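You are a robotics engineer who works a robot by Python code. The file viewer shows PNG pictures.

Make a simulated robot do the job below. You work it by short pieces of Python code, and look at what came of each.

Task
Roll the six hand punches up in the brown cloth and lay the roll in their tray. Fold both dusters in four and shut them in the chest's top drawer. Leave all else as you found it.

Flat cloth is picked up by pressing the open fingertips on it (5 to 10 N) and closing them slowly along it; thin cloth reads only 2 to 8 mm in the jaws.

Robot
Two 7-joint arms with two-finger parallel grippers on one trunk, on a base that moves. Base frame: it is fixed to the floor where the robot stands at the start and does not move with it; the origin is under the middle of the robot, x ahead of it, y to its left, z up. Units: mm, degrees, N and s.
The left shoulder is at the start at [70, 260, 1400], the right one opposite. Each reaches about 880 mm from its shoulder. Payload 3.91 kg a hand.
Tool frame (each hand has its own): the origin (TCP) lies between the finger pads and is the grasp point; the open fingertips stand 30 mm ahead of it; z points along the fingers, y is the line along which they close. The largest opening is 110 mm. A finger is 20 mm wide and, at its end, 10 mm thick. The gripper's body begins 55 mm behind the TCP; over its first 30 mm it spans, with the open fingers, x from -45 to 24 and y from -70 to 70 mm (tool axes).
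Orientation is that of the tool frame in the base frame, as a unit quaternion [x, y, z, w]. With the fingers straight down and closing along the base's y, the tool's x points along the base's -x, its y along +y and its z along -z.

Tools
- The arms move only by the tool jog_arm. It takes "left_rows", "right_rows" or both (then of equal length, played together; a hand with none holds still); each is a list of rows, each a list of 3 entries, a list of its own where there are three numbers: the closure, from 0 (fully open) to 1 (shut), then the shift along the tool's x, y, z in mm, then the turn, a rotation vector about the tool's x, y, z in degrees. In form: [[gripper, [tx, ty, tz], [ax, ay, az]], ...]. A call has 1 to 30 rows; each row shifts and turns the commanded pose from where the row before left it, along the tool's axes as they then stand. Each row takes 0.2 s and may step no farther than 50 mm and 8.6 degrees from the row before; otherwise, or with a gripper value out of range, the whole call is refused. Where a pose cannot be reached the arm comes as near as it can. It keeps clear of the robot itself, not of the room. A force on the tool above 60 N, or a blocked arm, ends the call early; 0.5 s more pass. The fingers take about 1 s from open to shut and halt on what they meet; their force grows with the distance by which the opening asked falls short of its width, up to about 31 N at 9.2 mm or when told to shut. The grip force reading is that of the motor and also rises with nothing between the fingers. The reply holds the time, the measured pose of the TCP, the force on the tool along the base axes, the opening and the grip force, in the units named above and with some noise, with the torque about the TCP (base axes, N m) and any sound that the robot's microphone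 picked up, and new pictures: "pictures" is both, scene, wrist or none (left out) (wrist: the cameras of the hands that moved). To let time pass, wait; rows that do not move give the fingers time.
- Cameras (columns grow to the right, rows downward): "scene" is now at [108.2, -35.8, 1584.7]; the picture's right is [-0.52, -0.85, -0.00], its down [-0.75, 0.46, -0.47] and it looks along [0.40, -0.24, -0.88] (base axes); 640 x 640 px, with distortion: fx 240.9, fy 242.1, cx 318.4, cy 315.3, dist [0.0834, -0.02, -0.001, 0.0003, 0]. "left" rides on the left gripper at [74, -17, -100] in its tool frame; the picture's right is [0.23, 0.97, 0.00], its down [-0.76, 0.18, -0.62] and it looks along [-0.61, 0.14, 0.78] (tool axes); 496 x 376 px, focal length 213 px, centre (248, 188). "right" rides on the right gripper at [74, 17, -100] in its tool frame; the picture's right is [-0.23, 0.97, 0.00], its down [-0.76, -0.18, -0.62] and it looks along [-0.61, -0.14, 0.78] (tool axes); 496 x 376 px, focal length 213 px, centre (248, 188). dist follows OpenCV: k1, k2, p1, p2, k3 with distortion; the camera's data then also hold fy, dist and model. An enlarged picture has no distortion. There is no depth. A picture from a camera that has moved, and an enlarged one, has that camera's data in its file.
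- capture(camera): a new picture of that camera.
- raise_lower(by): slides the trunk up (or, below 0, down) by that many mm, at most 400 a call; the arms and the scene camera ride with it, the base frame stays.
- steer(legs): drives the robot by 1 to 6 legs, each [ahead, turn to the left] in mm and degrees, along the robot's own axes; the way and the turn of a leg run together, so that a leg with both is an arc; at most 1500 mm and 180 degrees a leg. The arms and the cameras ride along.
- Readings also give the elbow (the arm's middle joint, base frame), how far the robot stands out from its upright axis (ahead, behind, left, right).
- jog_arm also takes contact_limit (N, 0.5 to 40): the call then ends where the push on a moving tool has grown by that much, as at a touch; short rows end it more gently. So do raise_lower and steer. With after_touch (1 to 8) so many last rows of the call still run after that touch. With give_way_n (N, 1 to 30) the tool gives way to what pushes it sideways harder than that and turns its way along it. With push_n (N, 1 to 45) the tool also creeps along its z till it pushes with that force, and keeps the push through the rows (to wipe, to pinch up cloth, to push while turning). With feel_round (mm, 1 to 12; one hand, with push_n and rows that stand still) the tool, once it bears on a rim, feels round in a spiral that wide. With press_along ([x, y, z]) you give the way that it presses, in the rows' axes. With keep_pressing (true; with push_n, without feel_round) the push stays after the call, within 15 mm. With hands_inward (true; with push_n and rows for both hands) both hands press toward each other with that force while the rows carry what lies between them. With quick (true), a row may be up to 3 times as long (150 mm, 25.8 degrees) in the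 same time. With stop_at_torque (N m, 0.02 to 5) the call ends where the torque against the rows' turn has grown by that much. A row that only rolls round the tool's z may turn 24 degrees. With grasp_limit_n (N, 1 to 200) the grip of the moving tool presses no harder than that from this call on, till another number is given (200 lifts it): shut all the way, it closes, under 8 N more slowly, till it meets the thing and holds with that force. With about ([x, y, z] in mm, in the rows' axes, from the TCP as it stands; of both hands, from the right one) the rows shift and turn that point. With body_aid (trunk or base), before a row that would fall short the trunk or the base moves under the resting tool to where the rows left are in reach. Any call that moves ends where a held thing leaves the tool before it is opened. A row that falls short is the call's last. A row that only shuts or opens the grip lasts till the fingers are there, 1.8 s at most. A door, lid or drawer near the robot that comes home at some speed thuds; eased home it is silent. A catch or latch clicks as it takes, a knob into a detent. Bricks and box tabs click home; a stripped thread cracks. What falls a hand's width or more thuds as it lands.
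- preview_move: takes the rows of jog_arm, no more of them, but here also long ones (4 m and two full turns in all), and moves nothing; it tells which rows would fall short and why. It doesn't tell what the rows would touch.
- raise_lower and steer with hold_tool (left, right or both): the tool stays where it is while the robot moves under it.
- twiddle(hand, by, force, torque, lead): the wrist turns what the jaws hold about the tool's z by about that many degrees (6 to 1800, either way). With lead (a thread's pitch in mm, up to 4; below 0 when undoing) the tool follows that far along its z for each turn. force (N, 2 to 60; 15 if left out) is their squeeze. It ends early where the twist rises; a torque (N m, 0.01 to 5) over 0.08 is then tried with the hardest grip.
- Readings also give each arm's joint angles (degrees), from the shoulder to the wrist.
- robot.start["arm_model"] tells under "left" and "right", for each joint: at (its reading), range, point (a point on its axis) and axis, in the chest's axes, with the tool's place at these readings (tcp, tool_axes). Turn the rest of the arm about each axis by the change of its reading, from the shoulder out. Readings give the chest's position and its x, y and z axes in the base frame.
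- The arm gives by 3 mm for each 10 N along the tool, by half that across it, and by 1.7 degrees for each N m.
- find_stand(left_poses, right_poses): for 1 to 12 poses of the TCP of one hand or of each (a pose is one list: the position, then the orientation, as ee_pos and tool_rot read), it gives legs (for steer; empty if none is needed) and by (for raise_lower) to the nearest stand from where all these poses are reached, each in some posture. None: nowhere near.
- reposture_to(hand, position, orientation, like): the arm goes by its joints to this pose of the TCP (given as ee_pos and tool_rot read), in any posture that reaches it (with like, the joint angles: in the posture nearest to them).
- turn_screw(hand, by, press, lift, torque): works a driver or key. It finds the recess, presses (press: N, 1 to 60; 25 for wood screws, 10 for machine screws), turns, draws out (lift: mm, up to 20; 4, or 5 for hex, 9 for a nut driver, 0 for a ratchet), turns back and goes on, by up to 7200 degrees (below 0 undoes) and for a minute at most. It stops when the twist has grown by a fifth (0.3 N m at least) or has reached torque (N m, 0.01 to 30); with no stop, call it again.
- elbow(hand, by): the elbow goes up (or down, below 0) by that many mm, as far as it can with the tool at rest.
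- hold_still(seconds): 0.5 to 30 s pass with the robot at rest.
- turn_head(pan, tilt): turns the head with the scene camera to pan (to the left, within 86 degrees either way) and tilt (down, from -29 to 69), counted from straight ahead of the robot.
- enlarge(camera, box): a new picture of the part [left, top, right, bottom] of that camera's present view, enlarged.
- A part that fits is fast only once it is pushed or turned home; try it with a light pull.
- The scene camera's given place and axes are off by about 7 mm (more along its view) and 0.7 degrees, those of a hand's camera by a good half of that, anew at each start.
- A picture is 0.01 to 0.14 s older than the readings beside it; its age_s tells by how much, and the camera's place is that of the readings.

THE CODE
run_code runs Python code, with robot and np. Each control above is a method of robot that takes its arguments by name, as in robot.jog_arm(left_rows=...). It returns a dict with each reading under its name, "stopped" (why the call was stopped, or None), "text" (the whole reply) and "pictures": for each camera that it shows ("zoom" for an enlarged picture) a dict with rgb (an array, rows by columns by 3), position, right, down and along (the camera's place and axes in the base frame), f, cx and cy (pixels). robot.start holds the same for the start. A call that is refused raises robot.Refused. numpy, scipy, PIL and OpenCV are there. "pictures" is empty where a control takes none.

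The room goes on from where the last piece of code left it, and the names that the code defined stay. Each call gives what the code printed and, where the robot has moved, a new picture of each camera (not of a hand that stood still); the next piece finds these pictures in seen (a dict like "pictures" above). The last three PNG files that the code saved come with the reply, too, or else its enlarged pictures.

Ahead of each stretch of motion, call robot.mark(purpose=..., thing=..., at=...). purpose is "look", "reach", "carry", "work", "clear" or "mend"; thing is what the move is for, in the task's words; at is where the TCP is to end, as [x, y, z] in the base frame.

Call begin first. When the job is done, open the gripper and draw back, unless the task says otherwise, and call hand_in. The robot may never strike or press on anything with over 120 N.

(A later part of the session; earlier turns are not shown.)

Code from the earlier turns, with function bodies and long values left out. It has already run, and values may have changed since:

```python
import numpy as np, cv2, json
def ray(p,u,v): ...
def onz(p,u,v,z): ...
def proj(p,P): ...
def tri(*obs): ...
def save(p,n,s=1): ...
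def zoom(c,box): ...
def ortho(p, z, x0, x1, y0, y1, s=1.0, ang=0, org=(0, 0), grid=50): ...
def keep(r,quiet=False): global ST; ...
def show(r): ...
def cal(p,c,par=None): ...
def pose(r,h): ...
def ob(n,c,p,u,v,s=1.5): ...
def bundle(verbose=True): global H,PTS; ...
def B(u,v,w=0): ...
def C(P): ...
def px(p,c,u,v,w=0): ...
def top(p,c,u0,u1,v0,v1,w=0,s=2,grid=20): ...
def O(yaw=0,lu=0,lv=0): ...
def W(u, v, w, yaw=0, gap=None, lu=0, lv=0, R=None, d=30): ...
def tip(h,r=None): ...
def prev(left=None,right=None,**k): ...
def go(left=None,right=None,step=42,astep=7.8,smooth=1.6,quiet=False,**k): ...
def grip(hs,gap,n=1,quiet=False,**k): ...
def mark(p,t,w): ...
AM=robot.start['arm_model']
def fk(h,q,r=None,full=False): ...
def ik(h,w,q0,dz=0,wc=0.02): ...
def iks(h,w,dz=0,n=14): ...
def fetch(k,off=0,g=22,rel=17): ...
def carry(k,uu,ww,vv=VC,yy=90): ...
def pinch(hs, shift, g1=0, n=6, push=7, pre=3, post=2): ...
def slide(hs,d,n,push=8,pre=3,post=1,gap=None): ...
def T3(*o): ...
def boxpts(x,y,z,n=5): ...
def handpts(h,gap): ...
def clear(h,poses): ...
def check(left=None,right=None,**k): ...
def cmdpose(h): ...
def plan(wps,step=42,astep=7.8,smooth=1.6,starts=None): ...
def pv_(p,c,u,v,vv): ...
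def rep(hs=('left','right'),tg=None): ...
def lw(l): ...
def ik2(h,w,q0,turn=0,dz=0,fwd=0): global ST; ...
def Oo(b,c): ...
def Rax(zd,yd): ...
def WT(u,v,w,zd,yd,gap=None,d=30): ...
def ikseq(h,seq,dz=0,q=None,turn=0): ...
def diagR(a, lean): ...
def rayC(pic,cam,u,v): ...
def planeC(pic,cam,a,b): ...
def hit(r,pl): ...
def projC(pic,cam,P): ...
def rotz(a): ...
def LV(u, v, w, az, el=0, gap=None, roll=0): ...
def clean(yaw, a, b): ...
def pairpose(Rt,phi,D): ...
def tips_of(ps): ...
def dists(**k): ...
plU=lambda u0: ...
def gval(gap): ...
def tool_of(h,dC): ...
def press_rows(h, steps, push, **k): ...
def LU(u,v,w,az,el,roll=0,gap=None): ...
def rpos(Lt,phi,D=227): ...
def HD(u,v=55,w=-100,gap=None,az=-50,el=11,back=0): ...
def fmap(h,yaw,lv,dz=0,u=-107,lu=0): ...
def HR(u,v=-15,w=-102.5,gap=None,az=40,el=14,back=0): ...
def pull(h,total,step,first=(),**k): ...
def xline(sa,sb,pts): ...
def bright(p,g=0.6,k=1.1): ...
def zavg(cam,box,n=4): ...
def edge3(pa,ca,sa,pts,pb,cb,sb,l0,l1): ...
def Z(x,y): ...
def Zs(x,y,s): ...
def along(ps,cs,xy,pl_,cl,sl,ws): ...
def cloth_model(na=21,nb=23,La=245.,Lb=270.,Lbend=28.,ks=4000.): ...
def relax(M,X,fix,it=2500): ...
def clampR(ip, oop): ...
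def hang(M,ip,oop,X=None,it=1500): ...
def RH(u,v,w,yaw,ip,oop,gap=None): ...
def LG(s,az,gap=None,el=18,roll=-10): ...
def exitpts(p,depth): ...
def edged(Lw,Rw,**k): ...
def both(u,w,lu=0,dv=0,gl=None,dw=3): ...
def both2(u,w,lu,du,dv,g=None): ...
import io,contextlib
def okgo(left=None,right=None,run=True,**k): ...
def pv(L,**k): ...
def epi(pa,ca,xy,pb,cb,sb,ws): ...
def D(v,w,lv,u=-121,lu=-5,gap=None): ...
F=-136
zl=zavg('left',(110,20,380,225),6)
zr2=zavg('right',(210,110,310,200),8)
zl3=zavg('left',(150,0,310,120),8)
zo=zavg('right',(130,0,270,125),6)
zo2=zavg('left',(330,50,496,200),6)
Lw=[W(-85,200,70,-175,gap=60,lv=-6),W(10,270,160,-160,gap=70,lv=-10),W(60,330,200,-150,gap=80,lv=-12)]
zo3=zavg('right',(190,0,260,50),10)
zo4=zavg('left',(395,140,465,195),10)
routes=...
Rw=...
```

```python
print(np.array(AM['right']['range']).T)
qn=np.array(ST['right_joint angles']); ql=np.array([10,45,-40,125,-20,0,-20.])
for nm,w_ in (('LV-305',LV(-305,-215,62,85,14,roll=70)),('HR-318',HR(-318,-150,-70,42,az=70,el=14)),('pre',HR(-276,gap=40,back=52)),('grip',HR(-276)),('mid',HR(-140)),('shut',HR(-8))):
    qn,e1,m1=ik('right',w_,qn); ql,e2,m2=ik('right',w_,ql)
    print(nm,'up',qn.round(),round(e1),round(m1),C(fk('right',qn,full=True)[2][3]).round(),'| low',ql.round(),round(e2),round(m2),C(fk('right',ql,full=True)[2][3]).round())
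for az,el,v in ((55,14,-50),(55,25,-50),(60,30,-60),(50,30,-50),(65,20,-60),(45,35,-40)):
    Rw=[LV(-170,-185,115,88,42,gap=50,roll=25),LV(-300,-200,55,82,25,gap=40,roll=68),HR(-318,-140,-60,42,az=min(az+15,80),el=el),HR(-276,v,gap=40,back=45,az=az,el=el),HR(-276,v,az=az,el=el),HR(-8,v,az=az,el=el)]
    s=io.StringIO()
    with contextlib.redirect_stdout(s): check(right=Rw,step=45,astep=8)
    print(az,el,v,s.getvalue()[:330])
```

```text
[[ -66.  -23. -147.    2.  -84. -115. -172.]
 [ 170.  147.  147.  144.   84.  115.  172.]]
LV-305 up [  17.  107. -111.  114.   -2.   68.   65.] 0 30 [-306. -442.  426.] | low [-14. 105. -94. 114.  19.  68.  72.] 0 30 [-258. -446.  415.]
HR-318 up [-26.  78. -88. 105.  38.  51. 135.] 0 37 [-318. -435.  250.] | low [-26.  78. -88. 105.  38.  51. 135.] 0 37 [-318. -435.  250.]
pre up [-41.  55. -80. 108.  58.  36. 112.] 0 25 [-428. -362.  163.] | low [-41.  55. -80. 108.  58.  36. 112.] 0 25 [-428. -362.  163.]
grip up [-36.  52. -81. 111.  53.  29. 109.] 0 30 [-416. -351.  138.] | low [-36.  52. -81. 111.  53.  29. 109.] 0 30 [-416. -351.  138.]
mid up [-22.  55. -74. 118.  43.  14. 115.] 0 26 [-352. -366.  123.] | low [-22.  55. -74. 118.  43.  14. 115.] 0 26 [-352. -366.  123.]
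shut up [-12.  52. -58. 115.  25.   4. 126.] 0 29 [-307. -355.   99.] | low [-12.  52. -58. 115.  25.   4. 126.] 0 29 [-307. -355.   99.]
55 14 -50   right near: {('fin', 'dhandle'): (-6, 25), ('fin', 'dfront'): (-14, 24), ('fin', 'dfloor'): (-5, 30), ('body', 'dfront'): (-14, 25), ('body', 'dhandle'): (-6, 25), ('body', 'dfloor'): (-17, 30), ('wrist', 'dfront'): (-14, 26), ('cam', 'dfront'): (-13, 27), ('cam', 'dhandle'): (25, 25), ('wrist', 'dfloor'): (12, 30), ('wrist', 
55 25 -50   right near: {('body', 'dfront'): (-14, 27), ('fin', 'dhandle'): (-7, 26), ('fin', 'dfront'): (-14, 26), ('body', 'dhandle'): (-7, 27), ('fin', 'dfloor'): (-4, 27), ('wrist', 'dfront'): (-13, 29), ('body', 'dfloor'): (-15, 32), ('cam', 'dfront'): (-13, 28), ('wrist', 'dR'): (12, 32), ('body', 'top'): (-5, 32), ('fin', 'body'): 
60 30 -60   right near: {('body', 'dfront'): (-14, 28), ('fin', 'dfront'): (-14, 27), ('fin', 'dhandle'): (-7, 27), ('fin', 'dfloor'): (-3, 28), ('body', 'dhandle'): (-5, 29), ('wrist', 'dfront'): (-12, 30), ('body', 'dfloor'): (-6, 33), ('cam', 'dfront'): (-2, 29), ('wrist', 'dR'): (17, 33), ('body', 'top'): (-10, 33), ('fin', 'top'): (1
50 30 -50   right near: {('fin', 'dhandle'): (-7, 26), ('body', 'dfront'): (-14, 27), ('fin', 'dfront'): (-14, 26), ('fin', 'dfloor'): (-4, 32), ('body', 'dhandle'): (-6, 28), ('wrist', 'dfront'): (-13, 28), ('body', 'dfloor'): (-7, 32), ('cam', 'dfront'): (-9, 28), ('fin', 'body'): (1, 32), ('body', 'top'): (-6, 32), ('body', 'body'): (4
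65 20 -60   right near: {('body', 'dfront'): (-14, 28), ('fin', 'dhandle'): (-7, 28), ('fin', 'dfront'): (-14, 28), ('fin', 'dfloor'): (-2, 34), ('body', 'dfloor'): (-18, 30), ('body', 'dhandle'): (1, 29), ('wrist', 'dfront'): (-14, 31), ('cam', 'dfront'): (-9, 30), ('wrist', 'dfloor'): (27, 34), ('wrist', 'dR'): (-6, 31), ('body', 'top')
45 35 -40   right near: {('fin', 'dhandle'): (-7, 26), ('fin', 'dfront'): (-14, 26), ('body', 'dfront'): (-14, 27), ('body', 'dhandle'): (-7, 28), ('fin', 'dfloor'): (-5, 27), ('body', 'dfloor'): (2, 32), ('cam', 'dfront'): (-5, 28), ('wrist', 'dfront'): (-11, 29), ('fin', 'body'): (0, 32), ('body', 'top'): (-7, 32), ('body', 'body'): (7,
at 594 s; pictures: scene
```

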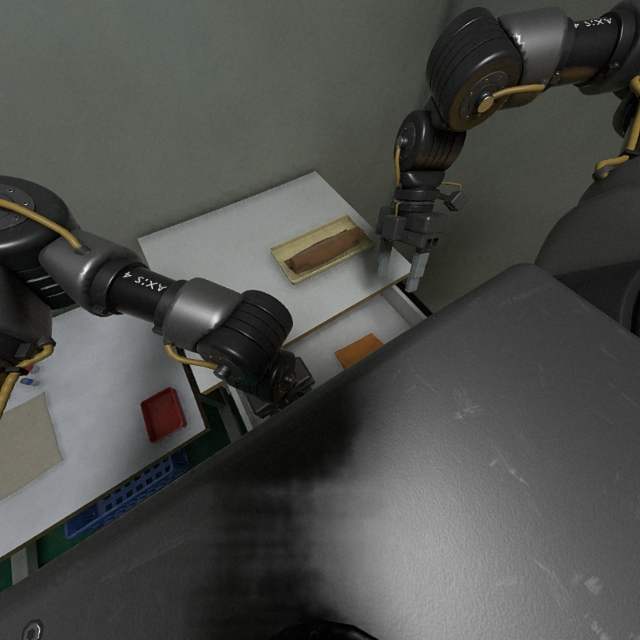

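```python
def pvr(Rw,**k):
    s=io.StringIO()
    with contextlib.redirect_stdout(s): check(right=Rw,**k)
    return s.getvalue().replace('\n',' ')[:230]
tail=[HR(-318,-150,-70,42,az=70,el=14),HR(-276,gap=40,back=52),HR(-276)]
for nm,Rw in (('c',[LV(-130,-200,140,85,5,gap=50,roll=20),LV(-290,-230,70,75,0,gap=40,roll=70)]),
              ('d',[LV(-120,-200,130,75,15,gap=50,roll=20),LV(-290,-230,62,70,10,gap=40,roll=70)]),
              ('e',[LV(-100,-180,130,70,25,gap=50,roll=20),LV(-200,-215,95,65,12,roll=50),LV(-295,-215,50,65,10,gap=40,roll=75)]),
              ('f',[LV(-170,-200,115,90,35,gap=50,roll=25),LV(-310,-230,62,95,14,gap=40,roll=68)])):
    for st in (34,22): print(nm,st,pvr(Rw+tail,step=st,astep=7*st/34))
qa=np.array(ST['right_joint angles']); tgt=LV(-305,-205,45,80,14,roll=75); qb,e,m=ik('right',tgt,np.array([0,100,-100,114,10,65,75.])); print(qb.round(),e,m)
for s_ in np.linspace(0,1,9):
    P,R,pts=fk('right',qa+(qb-qa)*s_,full=True); print(C(P+30*R[:,2]).round(),C(pts[3]).round(),C(pts[5]).round())
```

```text
c 34   right near: {('fin', 'dhandle'): (4, 34), ('fin', 'dfront'): (4, 34), ('body', 'dhandle'): (13, 34), ('fin', 'dfloor'): (23, 34)} 34 rows: right hand would fall short: row 24, 27, 28, 29, 30 (row 24: joint 3, 5 at its end (1 is 
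c 22   right near: {('body', 'dfront'): (29, 41), ('fin', 'dhandle'): (4, 51), ('fin', 'dfront'): (4, 51), ('fin', 'dfloor'): (23, 51), ('body', 'dhandle'): (13, 51)} 51 rows: every row is in reach 
d 34   right near: {('fin', 'dhandle'): (4, 33), ('fin', 'dfront'): (4, 33), ('body', 'dhandle'): (13, 33), ('fin', 'dfloor'): (23, 33)} 33 rows: right hand would fall short: row 25, 26, 27, 28, 29, 30 (row 25: joint 2, 3, 5 at its end
d 22   right near: {('body', 'dfront'): (30, 40), ('fin', 'dhandle'): (4, 50), ('fin', 'dfront'): (4, 50), ('fin', 'dfloor'): (23, 50), ('body', 'dhandle'): (13, 50)} 50 rows: every row is in reach 
e 34   right near: {('fin', 'dhandle'): (4, 33), ('fin', 'dfront'): (4, 33), ('body', 'dhandle'): (13, 33), ('fin', 'dfloor'): (23, 33)} 33 rows: right hand would fall short: row 25, 26, 27, 28, 29, 30 (row 25: joint 2, 3, 5 at its end
e 22   right near: {('body', 'dfront'): (29, 39), ('fin', 'dhandle'): (4, 49), ('fin', 'dfront'): (4, 49), ('fin', 'dfloor'): (23, 49), ('body', 'dhandle'): (13, 49)} 49 rows: every row is in reach 
f 34   right near: {('body', 'dfront'): (24, 16), ('fin', 'dhandle'): (4, 30), ('fin', 'dfront'): (4, 30), ('body', 'dhandle'): (13, 30), ('fin', 'dfloor'): (23, 30)} 30 rows: every row is in reach 
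f 22   right near: {('body', 'dfront'): (23, 25), ('fin', 'dhandle'): (4, 46), ('fin', 'dfront'): (4, 46), ('fin', 'dfloor'): (23, 46), ('body', 'dhandle'): (13, 46)} 46 rows: every row is in reach 
[-17. 101. -96. 113.  31.  65.  83.] 0.0012081566730367836 30.76686314546494
[ -60. -131.  135.] [-107. -407.  424.] [  28. -199.  325.]
[-92. -85. 106.] [-117. -420.  368.] [  22. -207.  249.]
[-116.  -56.   88.] [-145. -430.  326.] [  -3. -222.  178.]
[-134.  -47.   72.] [-181. -438.  301.] [ -45. -242.  118.]
[-154.  -57.   55.] [-220. -445.  296.] [-101. -269.   73.]
[-180.  -83.   38.] [-252. -449.  307.] [-165. -302.   47.]
[-217. -120.   26.] [-273. -451.  331.] [-233. -339.   44.]
[-261. -163.   28.] [-277. -451.  361.] [-295. -377.   62.]
[-305. -205.   45.] [-264. -449.  389.] [-342. -415.   98.]
at 594 s; pictures: scene
```

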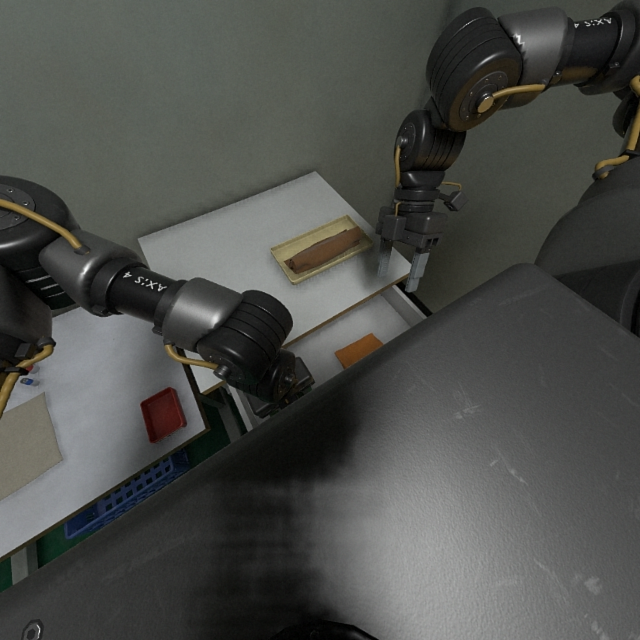

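```python
Lw=[W(-90,200,70,-175,gap=60,lv=-6),W(0,275,160,-160,gap=70,lv=-10),W(50,330,200,-150,gap=80,lv=-12)]
Rw=[LV(-170,-200,115,90,35,gap=50,roll=25),LV(-310,-230,62,95,14,gap=40,roll=68),HR(-318,-150,-70,42,az=70,el=14),HR(-276,gap=40,back=52)]
mark('reach','top drawer',HR(-276))
r=okgo(Lw,Rw,step=34,astep=7)
```

```text
left near: {}
  right near: {('body', 'dfront'): (26, 16), ('fin', 'dhandle'): (17, 29)}
29 rows: every row is in reach

t 600.4 stopped: None []
  left tip [ 49.4 328.5 201.3]  err [-0.5 -1.7  1.3] F [-0.3  0.7  0.1] gap 80.0 gf 0.0 elb [-13. 601. 591.] q [ 137.   28. -122.  135.  -44.   21.   47.]
  right tip [-298.6  -34.8  -95.7]  err [-0.2 -1.1 -0.5] F [-0.3 -2.5 -1.1] gap 41.3 gf 0.1 elb [-387. -359.  131.] q [ -26.   54. -105.  106.   74.   32.  116.]
at 600 s; pictures: scene, right, left
```

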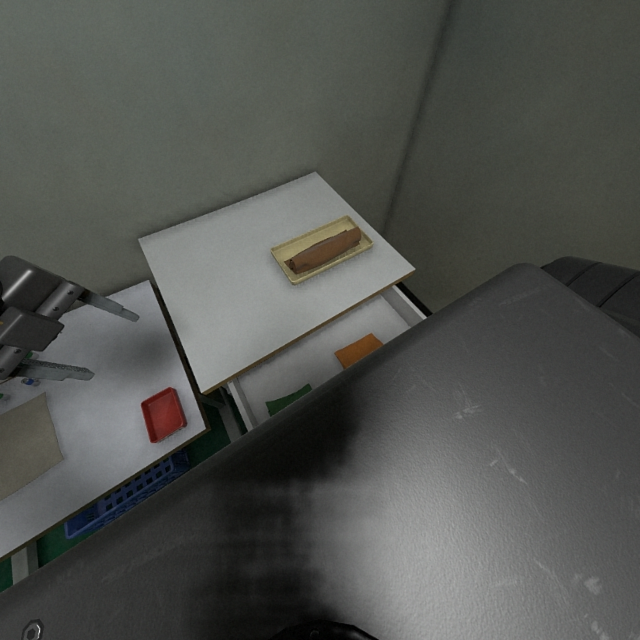

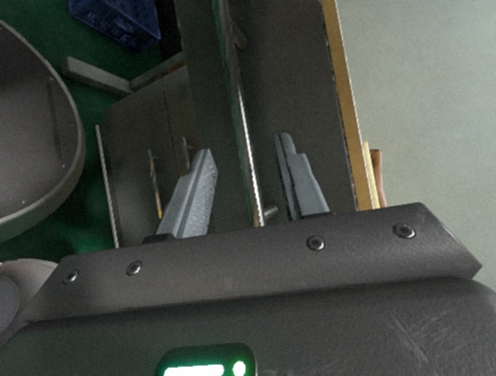

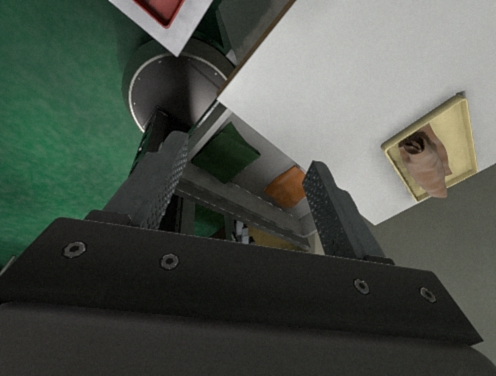

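```python
pr=robot.capture(camera='right')['pictures']['right']; im=bright(pr,0.6,1.1)['rgb'].copy(); im=cv2.resize(im,None,fx=1.8,fy=1.8)
for v in (-60,-30,0,30,60,100):
    x,y=projC(pr,'right',(-276,v,-102.5)); cv2.circle(im,(int(x*1.8),int(y*1.8)),3,(255,0,0),-1)
save(im,'b.png'); zl=zavg('left',(180,110,320,220),6); save(bright(zl,0.5,1.3),'c.png',1.8)
print(pvr([HR(-276,gap=40)],step=12))
s=io.StringIO()
with contextlib.redirect_stdout(s): prev(None,[HR(-276,gap=40),HR(-140),HR(-4),HR(-4,back=60)],step=25)
print(s.getvalue())
```

```text
Traceback (most recent call last):
  File "code284", line 3, in <module>
    x,y=projC(pr,'right',(-276,v,-102.5)); cv2.circle(im,(int(x*1.8),int(y*1.8)),3,(255,0,0),-1)
    ^^^
ValueError: not enough values to unpack (expected 2, got 1)
at 600 s; pictures: none, as the robot has not moved
```

```python
for v in (-60,-30,0,30,60,100):
    xy=np.ravel(projC(pr,'right',np.array([-276.,v,-102.5]))); print(v,xy)
    if len(xy)==2 and np.all(np.abs(xy)<2000): cv2.circle(im,(int(xy[0]*1.8),int(xy[1]*1.8)),3,(255,0,0),-1)
save(im,'b.png'); zl=zavg('left',(180,110,320,220),6); save(bright(zl,0.5,1.3),'c.png',1.8)
print(pvr([HR(-276,gap=40)],step=12))
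s=io.StringIO()
with contextlib.redirect_stdout(s): prev(None,[HR(-276,gap=40),HR(-140),HR(-4),HR(-4,back=60)],step=25)
print(s.getvalue())
```

```text
-60 [255.9 191.4]
-30 [249.2 154. ]
0 [242.5 116.8]
30 [235.9  79.8]
60 [229.3  43. ]
100 [220.5  -5.7]
  right near: {('fin', 'dhandle'): (4, 6), ('fin', 'dfront'): (4, 6), ('body', 'dhandle'): (13, 6), ('fin', 'dfloor'): (23, 6)} 6 rows: every row is in reach 
17 rows: every row is in reach
at 600 s; pictures: scene, b.png, c.png
```

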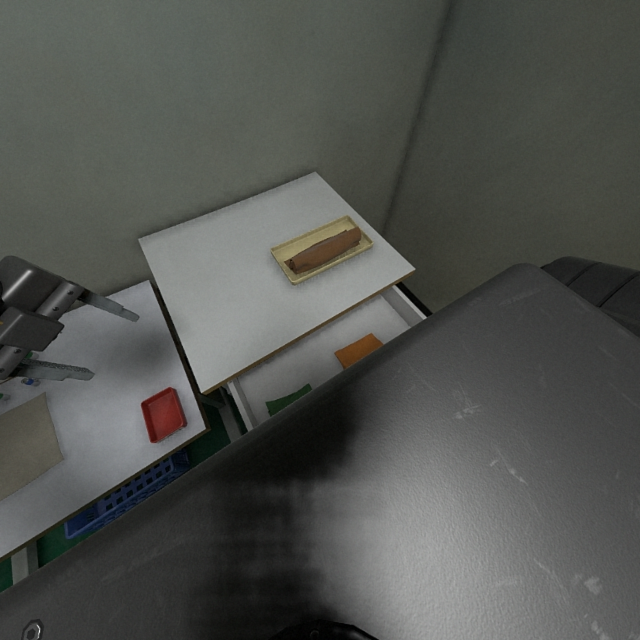

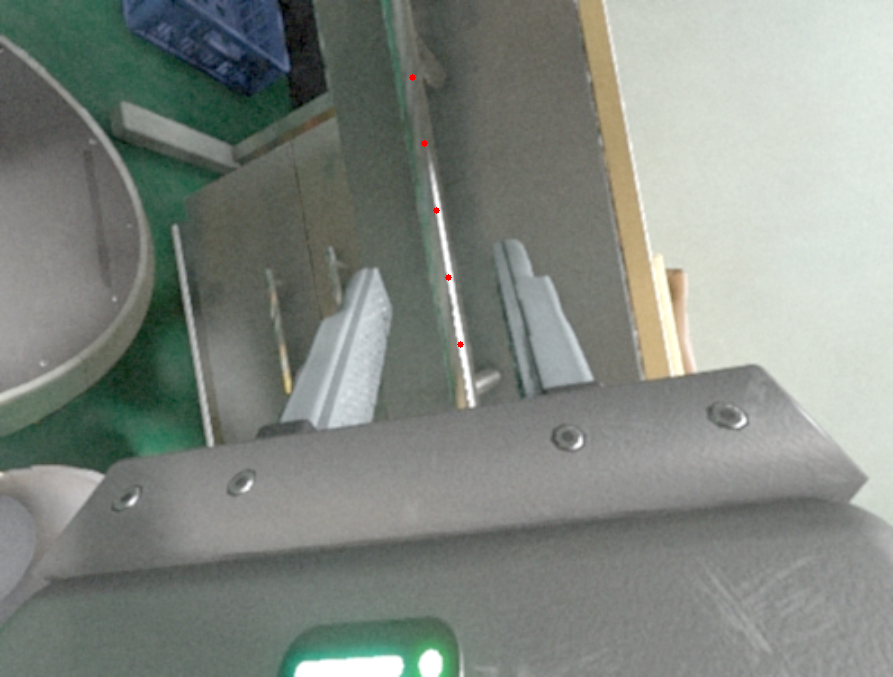

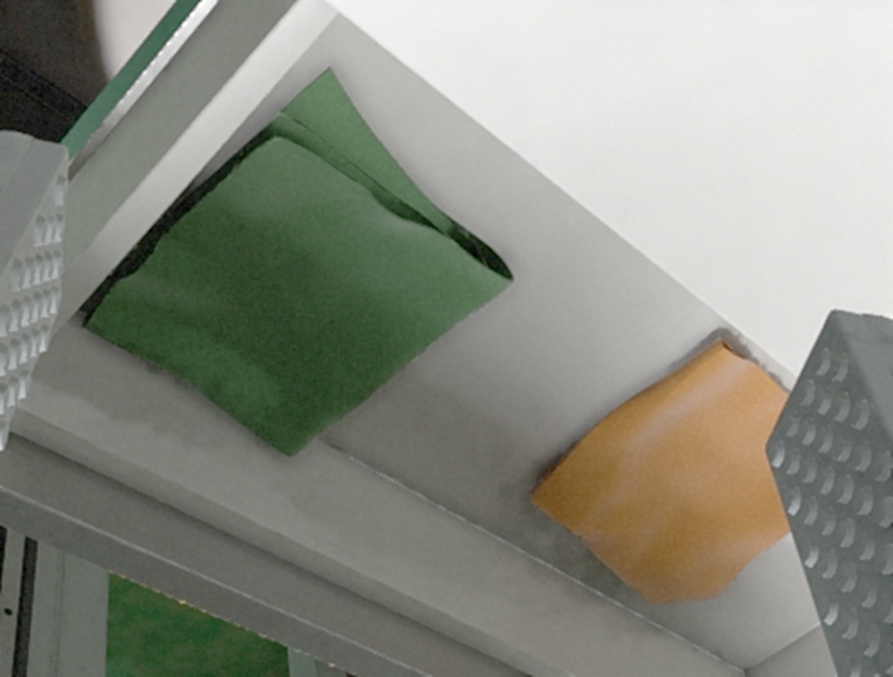

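```python
r=okgo(None,[HR(-276,gap=36)],step=12)
if r is not None and not r['stopped']:
    grip(['right'],0)
    print(ST['right_finger_gap'])
    if 9<ST['right_finger_gap']<15:
        mark('work','top drawer',HR(-8))
        r=pull('right',248,20,first=(5,10,15),give_way_n=6)
        print(r['text'][-300:])
```

```text
right near: {('fin', 'dhandle'): (2, 6), ('fin', 'dfront'): (5, 6), ('body', 'dhandle'): (13, 6), ('fin', 'dfloor'): (23, 6)}
6 rows: every row is in reach

t 602.0 stopped: None []
  right tip [-260.5   -1.5 -108. ]  err [-0.8 -0.3 -0.2] F [-0.5 -2.1 -1.3] gap 35.5 gf 0.1 elb [-378. -349.  115.] q [ -23.   52. -100.  109.   67.   27.  112.]
t 603.4 stopped: None []
  right tip [-260.5   -1.5 -109. ]  F [-1.7 -2.2 -5.5] gap 11.7 gf 31.4 elb [-378. -349.  115.] q [ -23.   52. -100.  109.   66.   26.  112.]
11.7
t 606.7 stopped: None []
  right tip [ -12.    -1.1 -108.9]  F [-0.4 -0.3 -1.4] gap 11.7 gf 31.1 elb [-257. -368.  113.] q [  3.  56. -86. 115.  43.   4. 128.]
f: [40.0, -300.0]
trunk travel left (down, up): [-761.0, 179.0]
robot x, y, heading: [133.7, -13.7, -10.9]
stands out: [460.0, 280.0, 490.0, 620.0]
chest position: [134.3, -15.6, 1250.8]
chest axes: [[0.9808, -0.1948, 0.0], [0.1948, 0.9808, -0.0001], [0.0, 0.0001, 1.0]]
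head pan, tilt: [-31.4, 62.1]
at 607 s; pictures: scene, right
```

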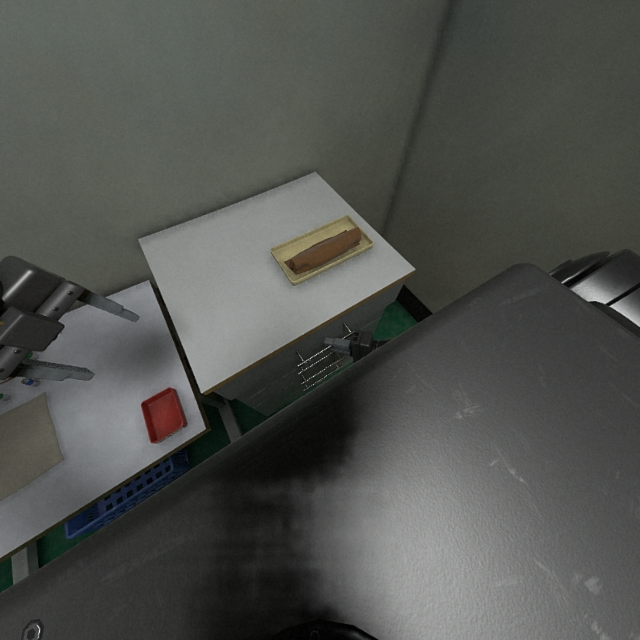

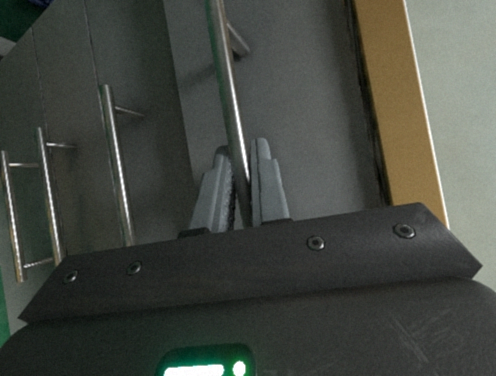

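```python
r=pull('right',28,3.5,contact_limit=12)
print(r['stopped']); print([l for l in r['text'].split('\n') if 'sound' in l.lower() or 'heard' in l.lower() or 'click' in l.lower() or 'thud' in l.lower()])
```

```text
t 609.1 stopped: stopped in row 8 (right hand): the force on the tool changed by as much as was asked; the commanded pose now lies on the row's line, as far along as the tool got [('heard', 'click')]
  right tip [   8.6   -1.1 -108.9]  F [-3.2 -0.8 -1.5] gap 11.7 gf 31.0 elb [-247. -367.  112.] q [  5.  55. -85. 114.  40.   3. 130.]
stopped in row 8 (right hand): the force on the tool changed by as much as was asked; the commanded pose now lies on the row's line, as far along as the tool got
['heard: click']
at 609 s; pictures: scene, right
```

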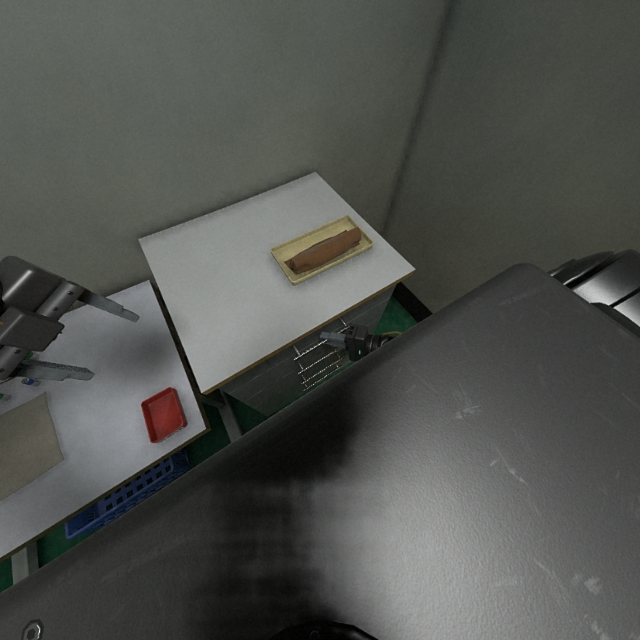

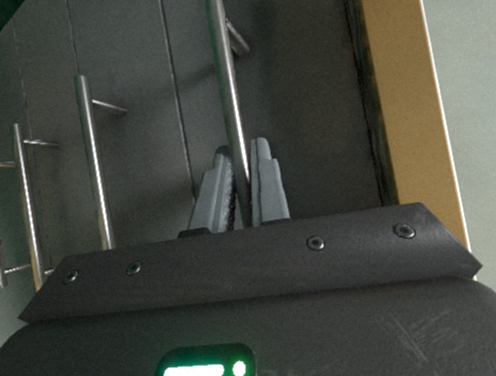

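```python
Rw=[HR(-8,gap=40,back=50),HR(-40,-40,-92,gap=60,back=110),HR(-75,-70,-70,gap=70,back=140)]
mark('clear','top drawer',Rw[-1])
grip(['right'],38,quiet=True)
s=io.StringIO()
with contextlib.redirect_stdout(s): prev(None,Rw,step=24)
print(s.getvalue())
if 'every row is in reach' in s.getvalue(): go(right=Rw,step=24)
zs3=zavg('scene',(250,190,400,310),4); save(bright(zs3,0.8,1.05),'a.png',1.3)
zs4=zavg('scene',(190,270,430,440),4); save(bright(zs4,0.5,1.2),'b.png',1.2)
zl=zavg('left',(360,70,496,220),5); save(bright(zl,0.6,1.15),'c.png',1.6)
```

```text
12 rows: every row is in reach

t 613.4 stopped: None []
  right tip [-163.8 -143.3  -40.6]  err [-1.1  0.3  1.1] F [-0.2 -2.5 -1.5] gap 69.8 gf 0.2 elb [-313. -434.  244.] q [-21.  77. -90. 119.  64.  30. 130.]
at 613 s; pictures: scene, right, a.png, b.png, c.png
```

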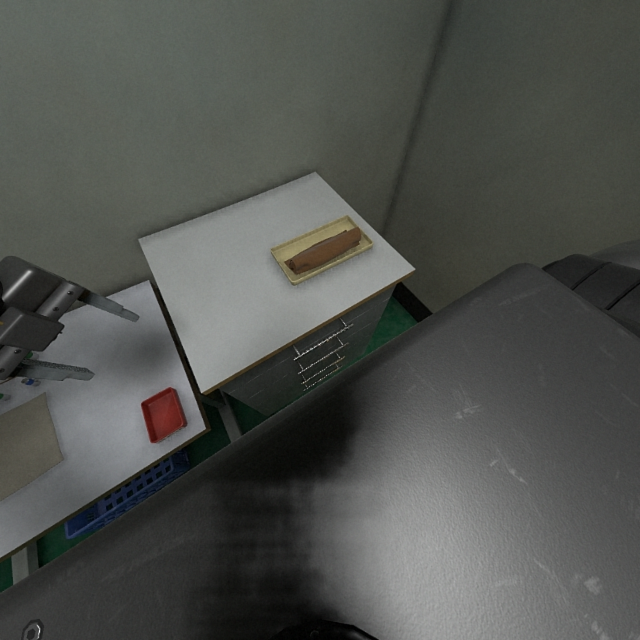

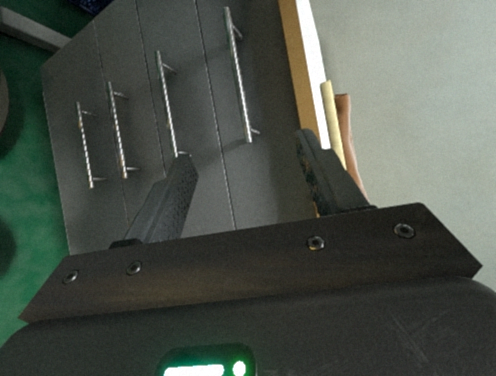

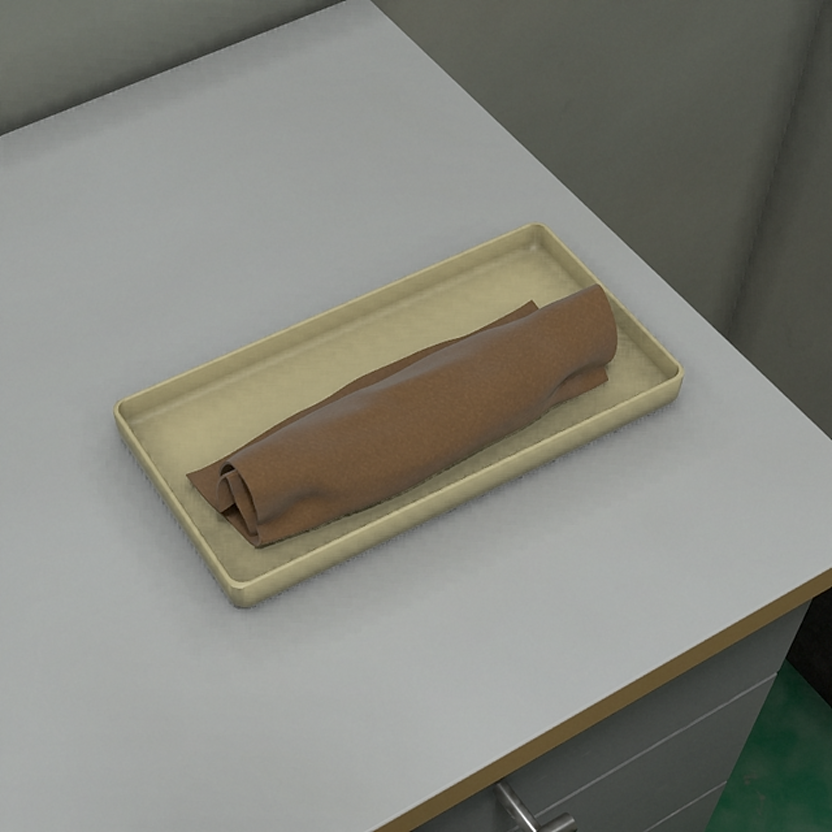

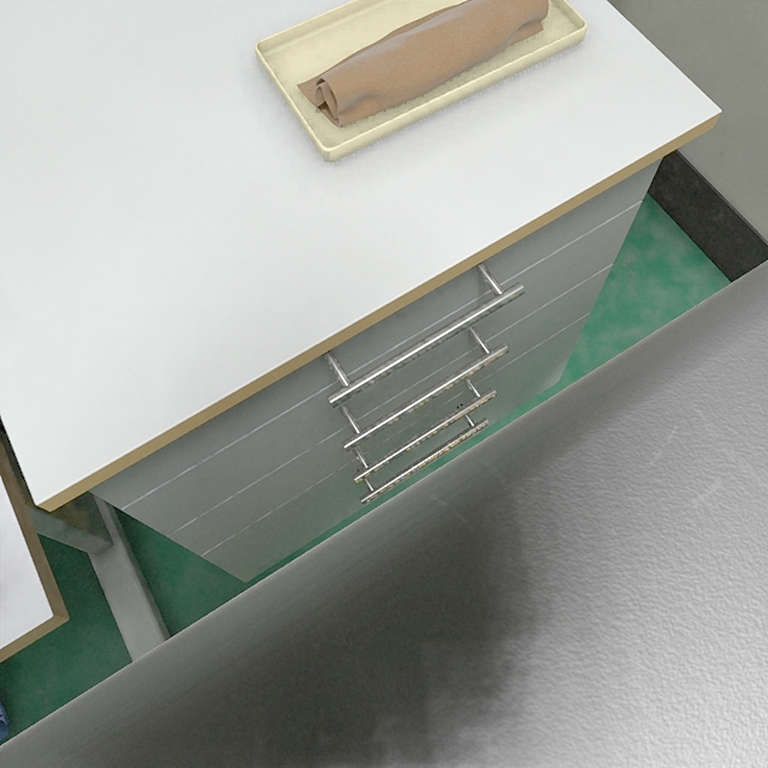

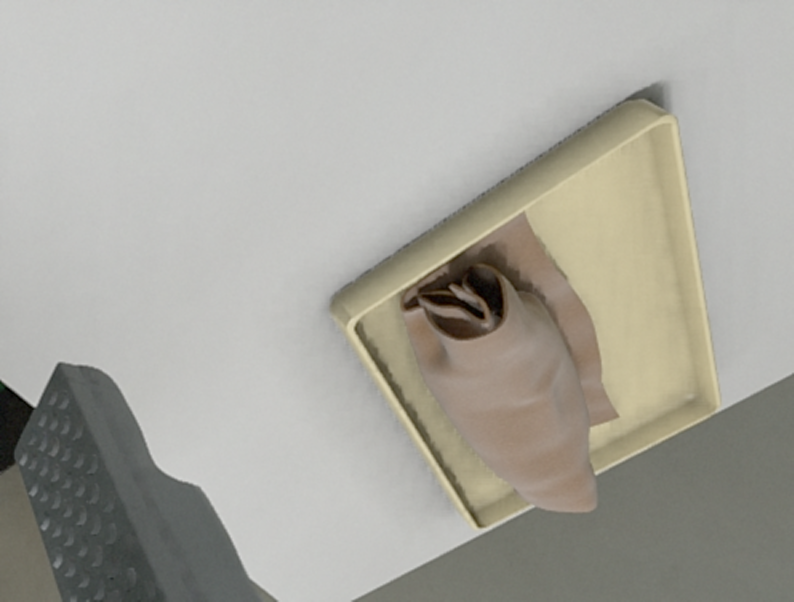

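Request:
hand_in()

```text
Handed in.
```

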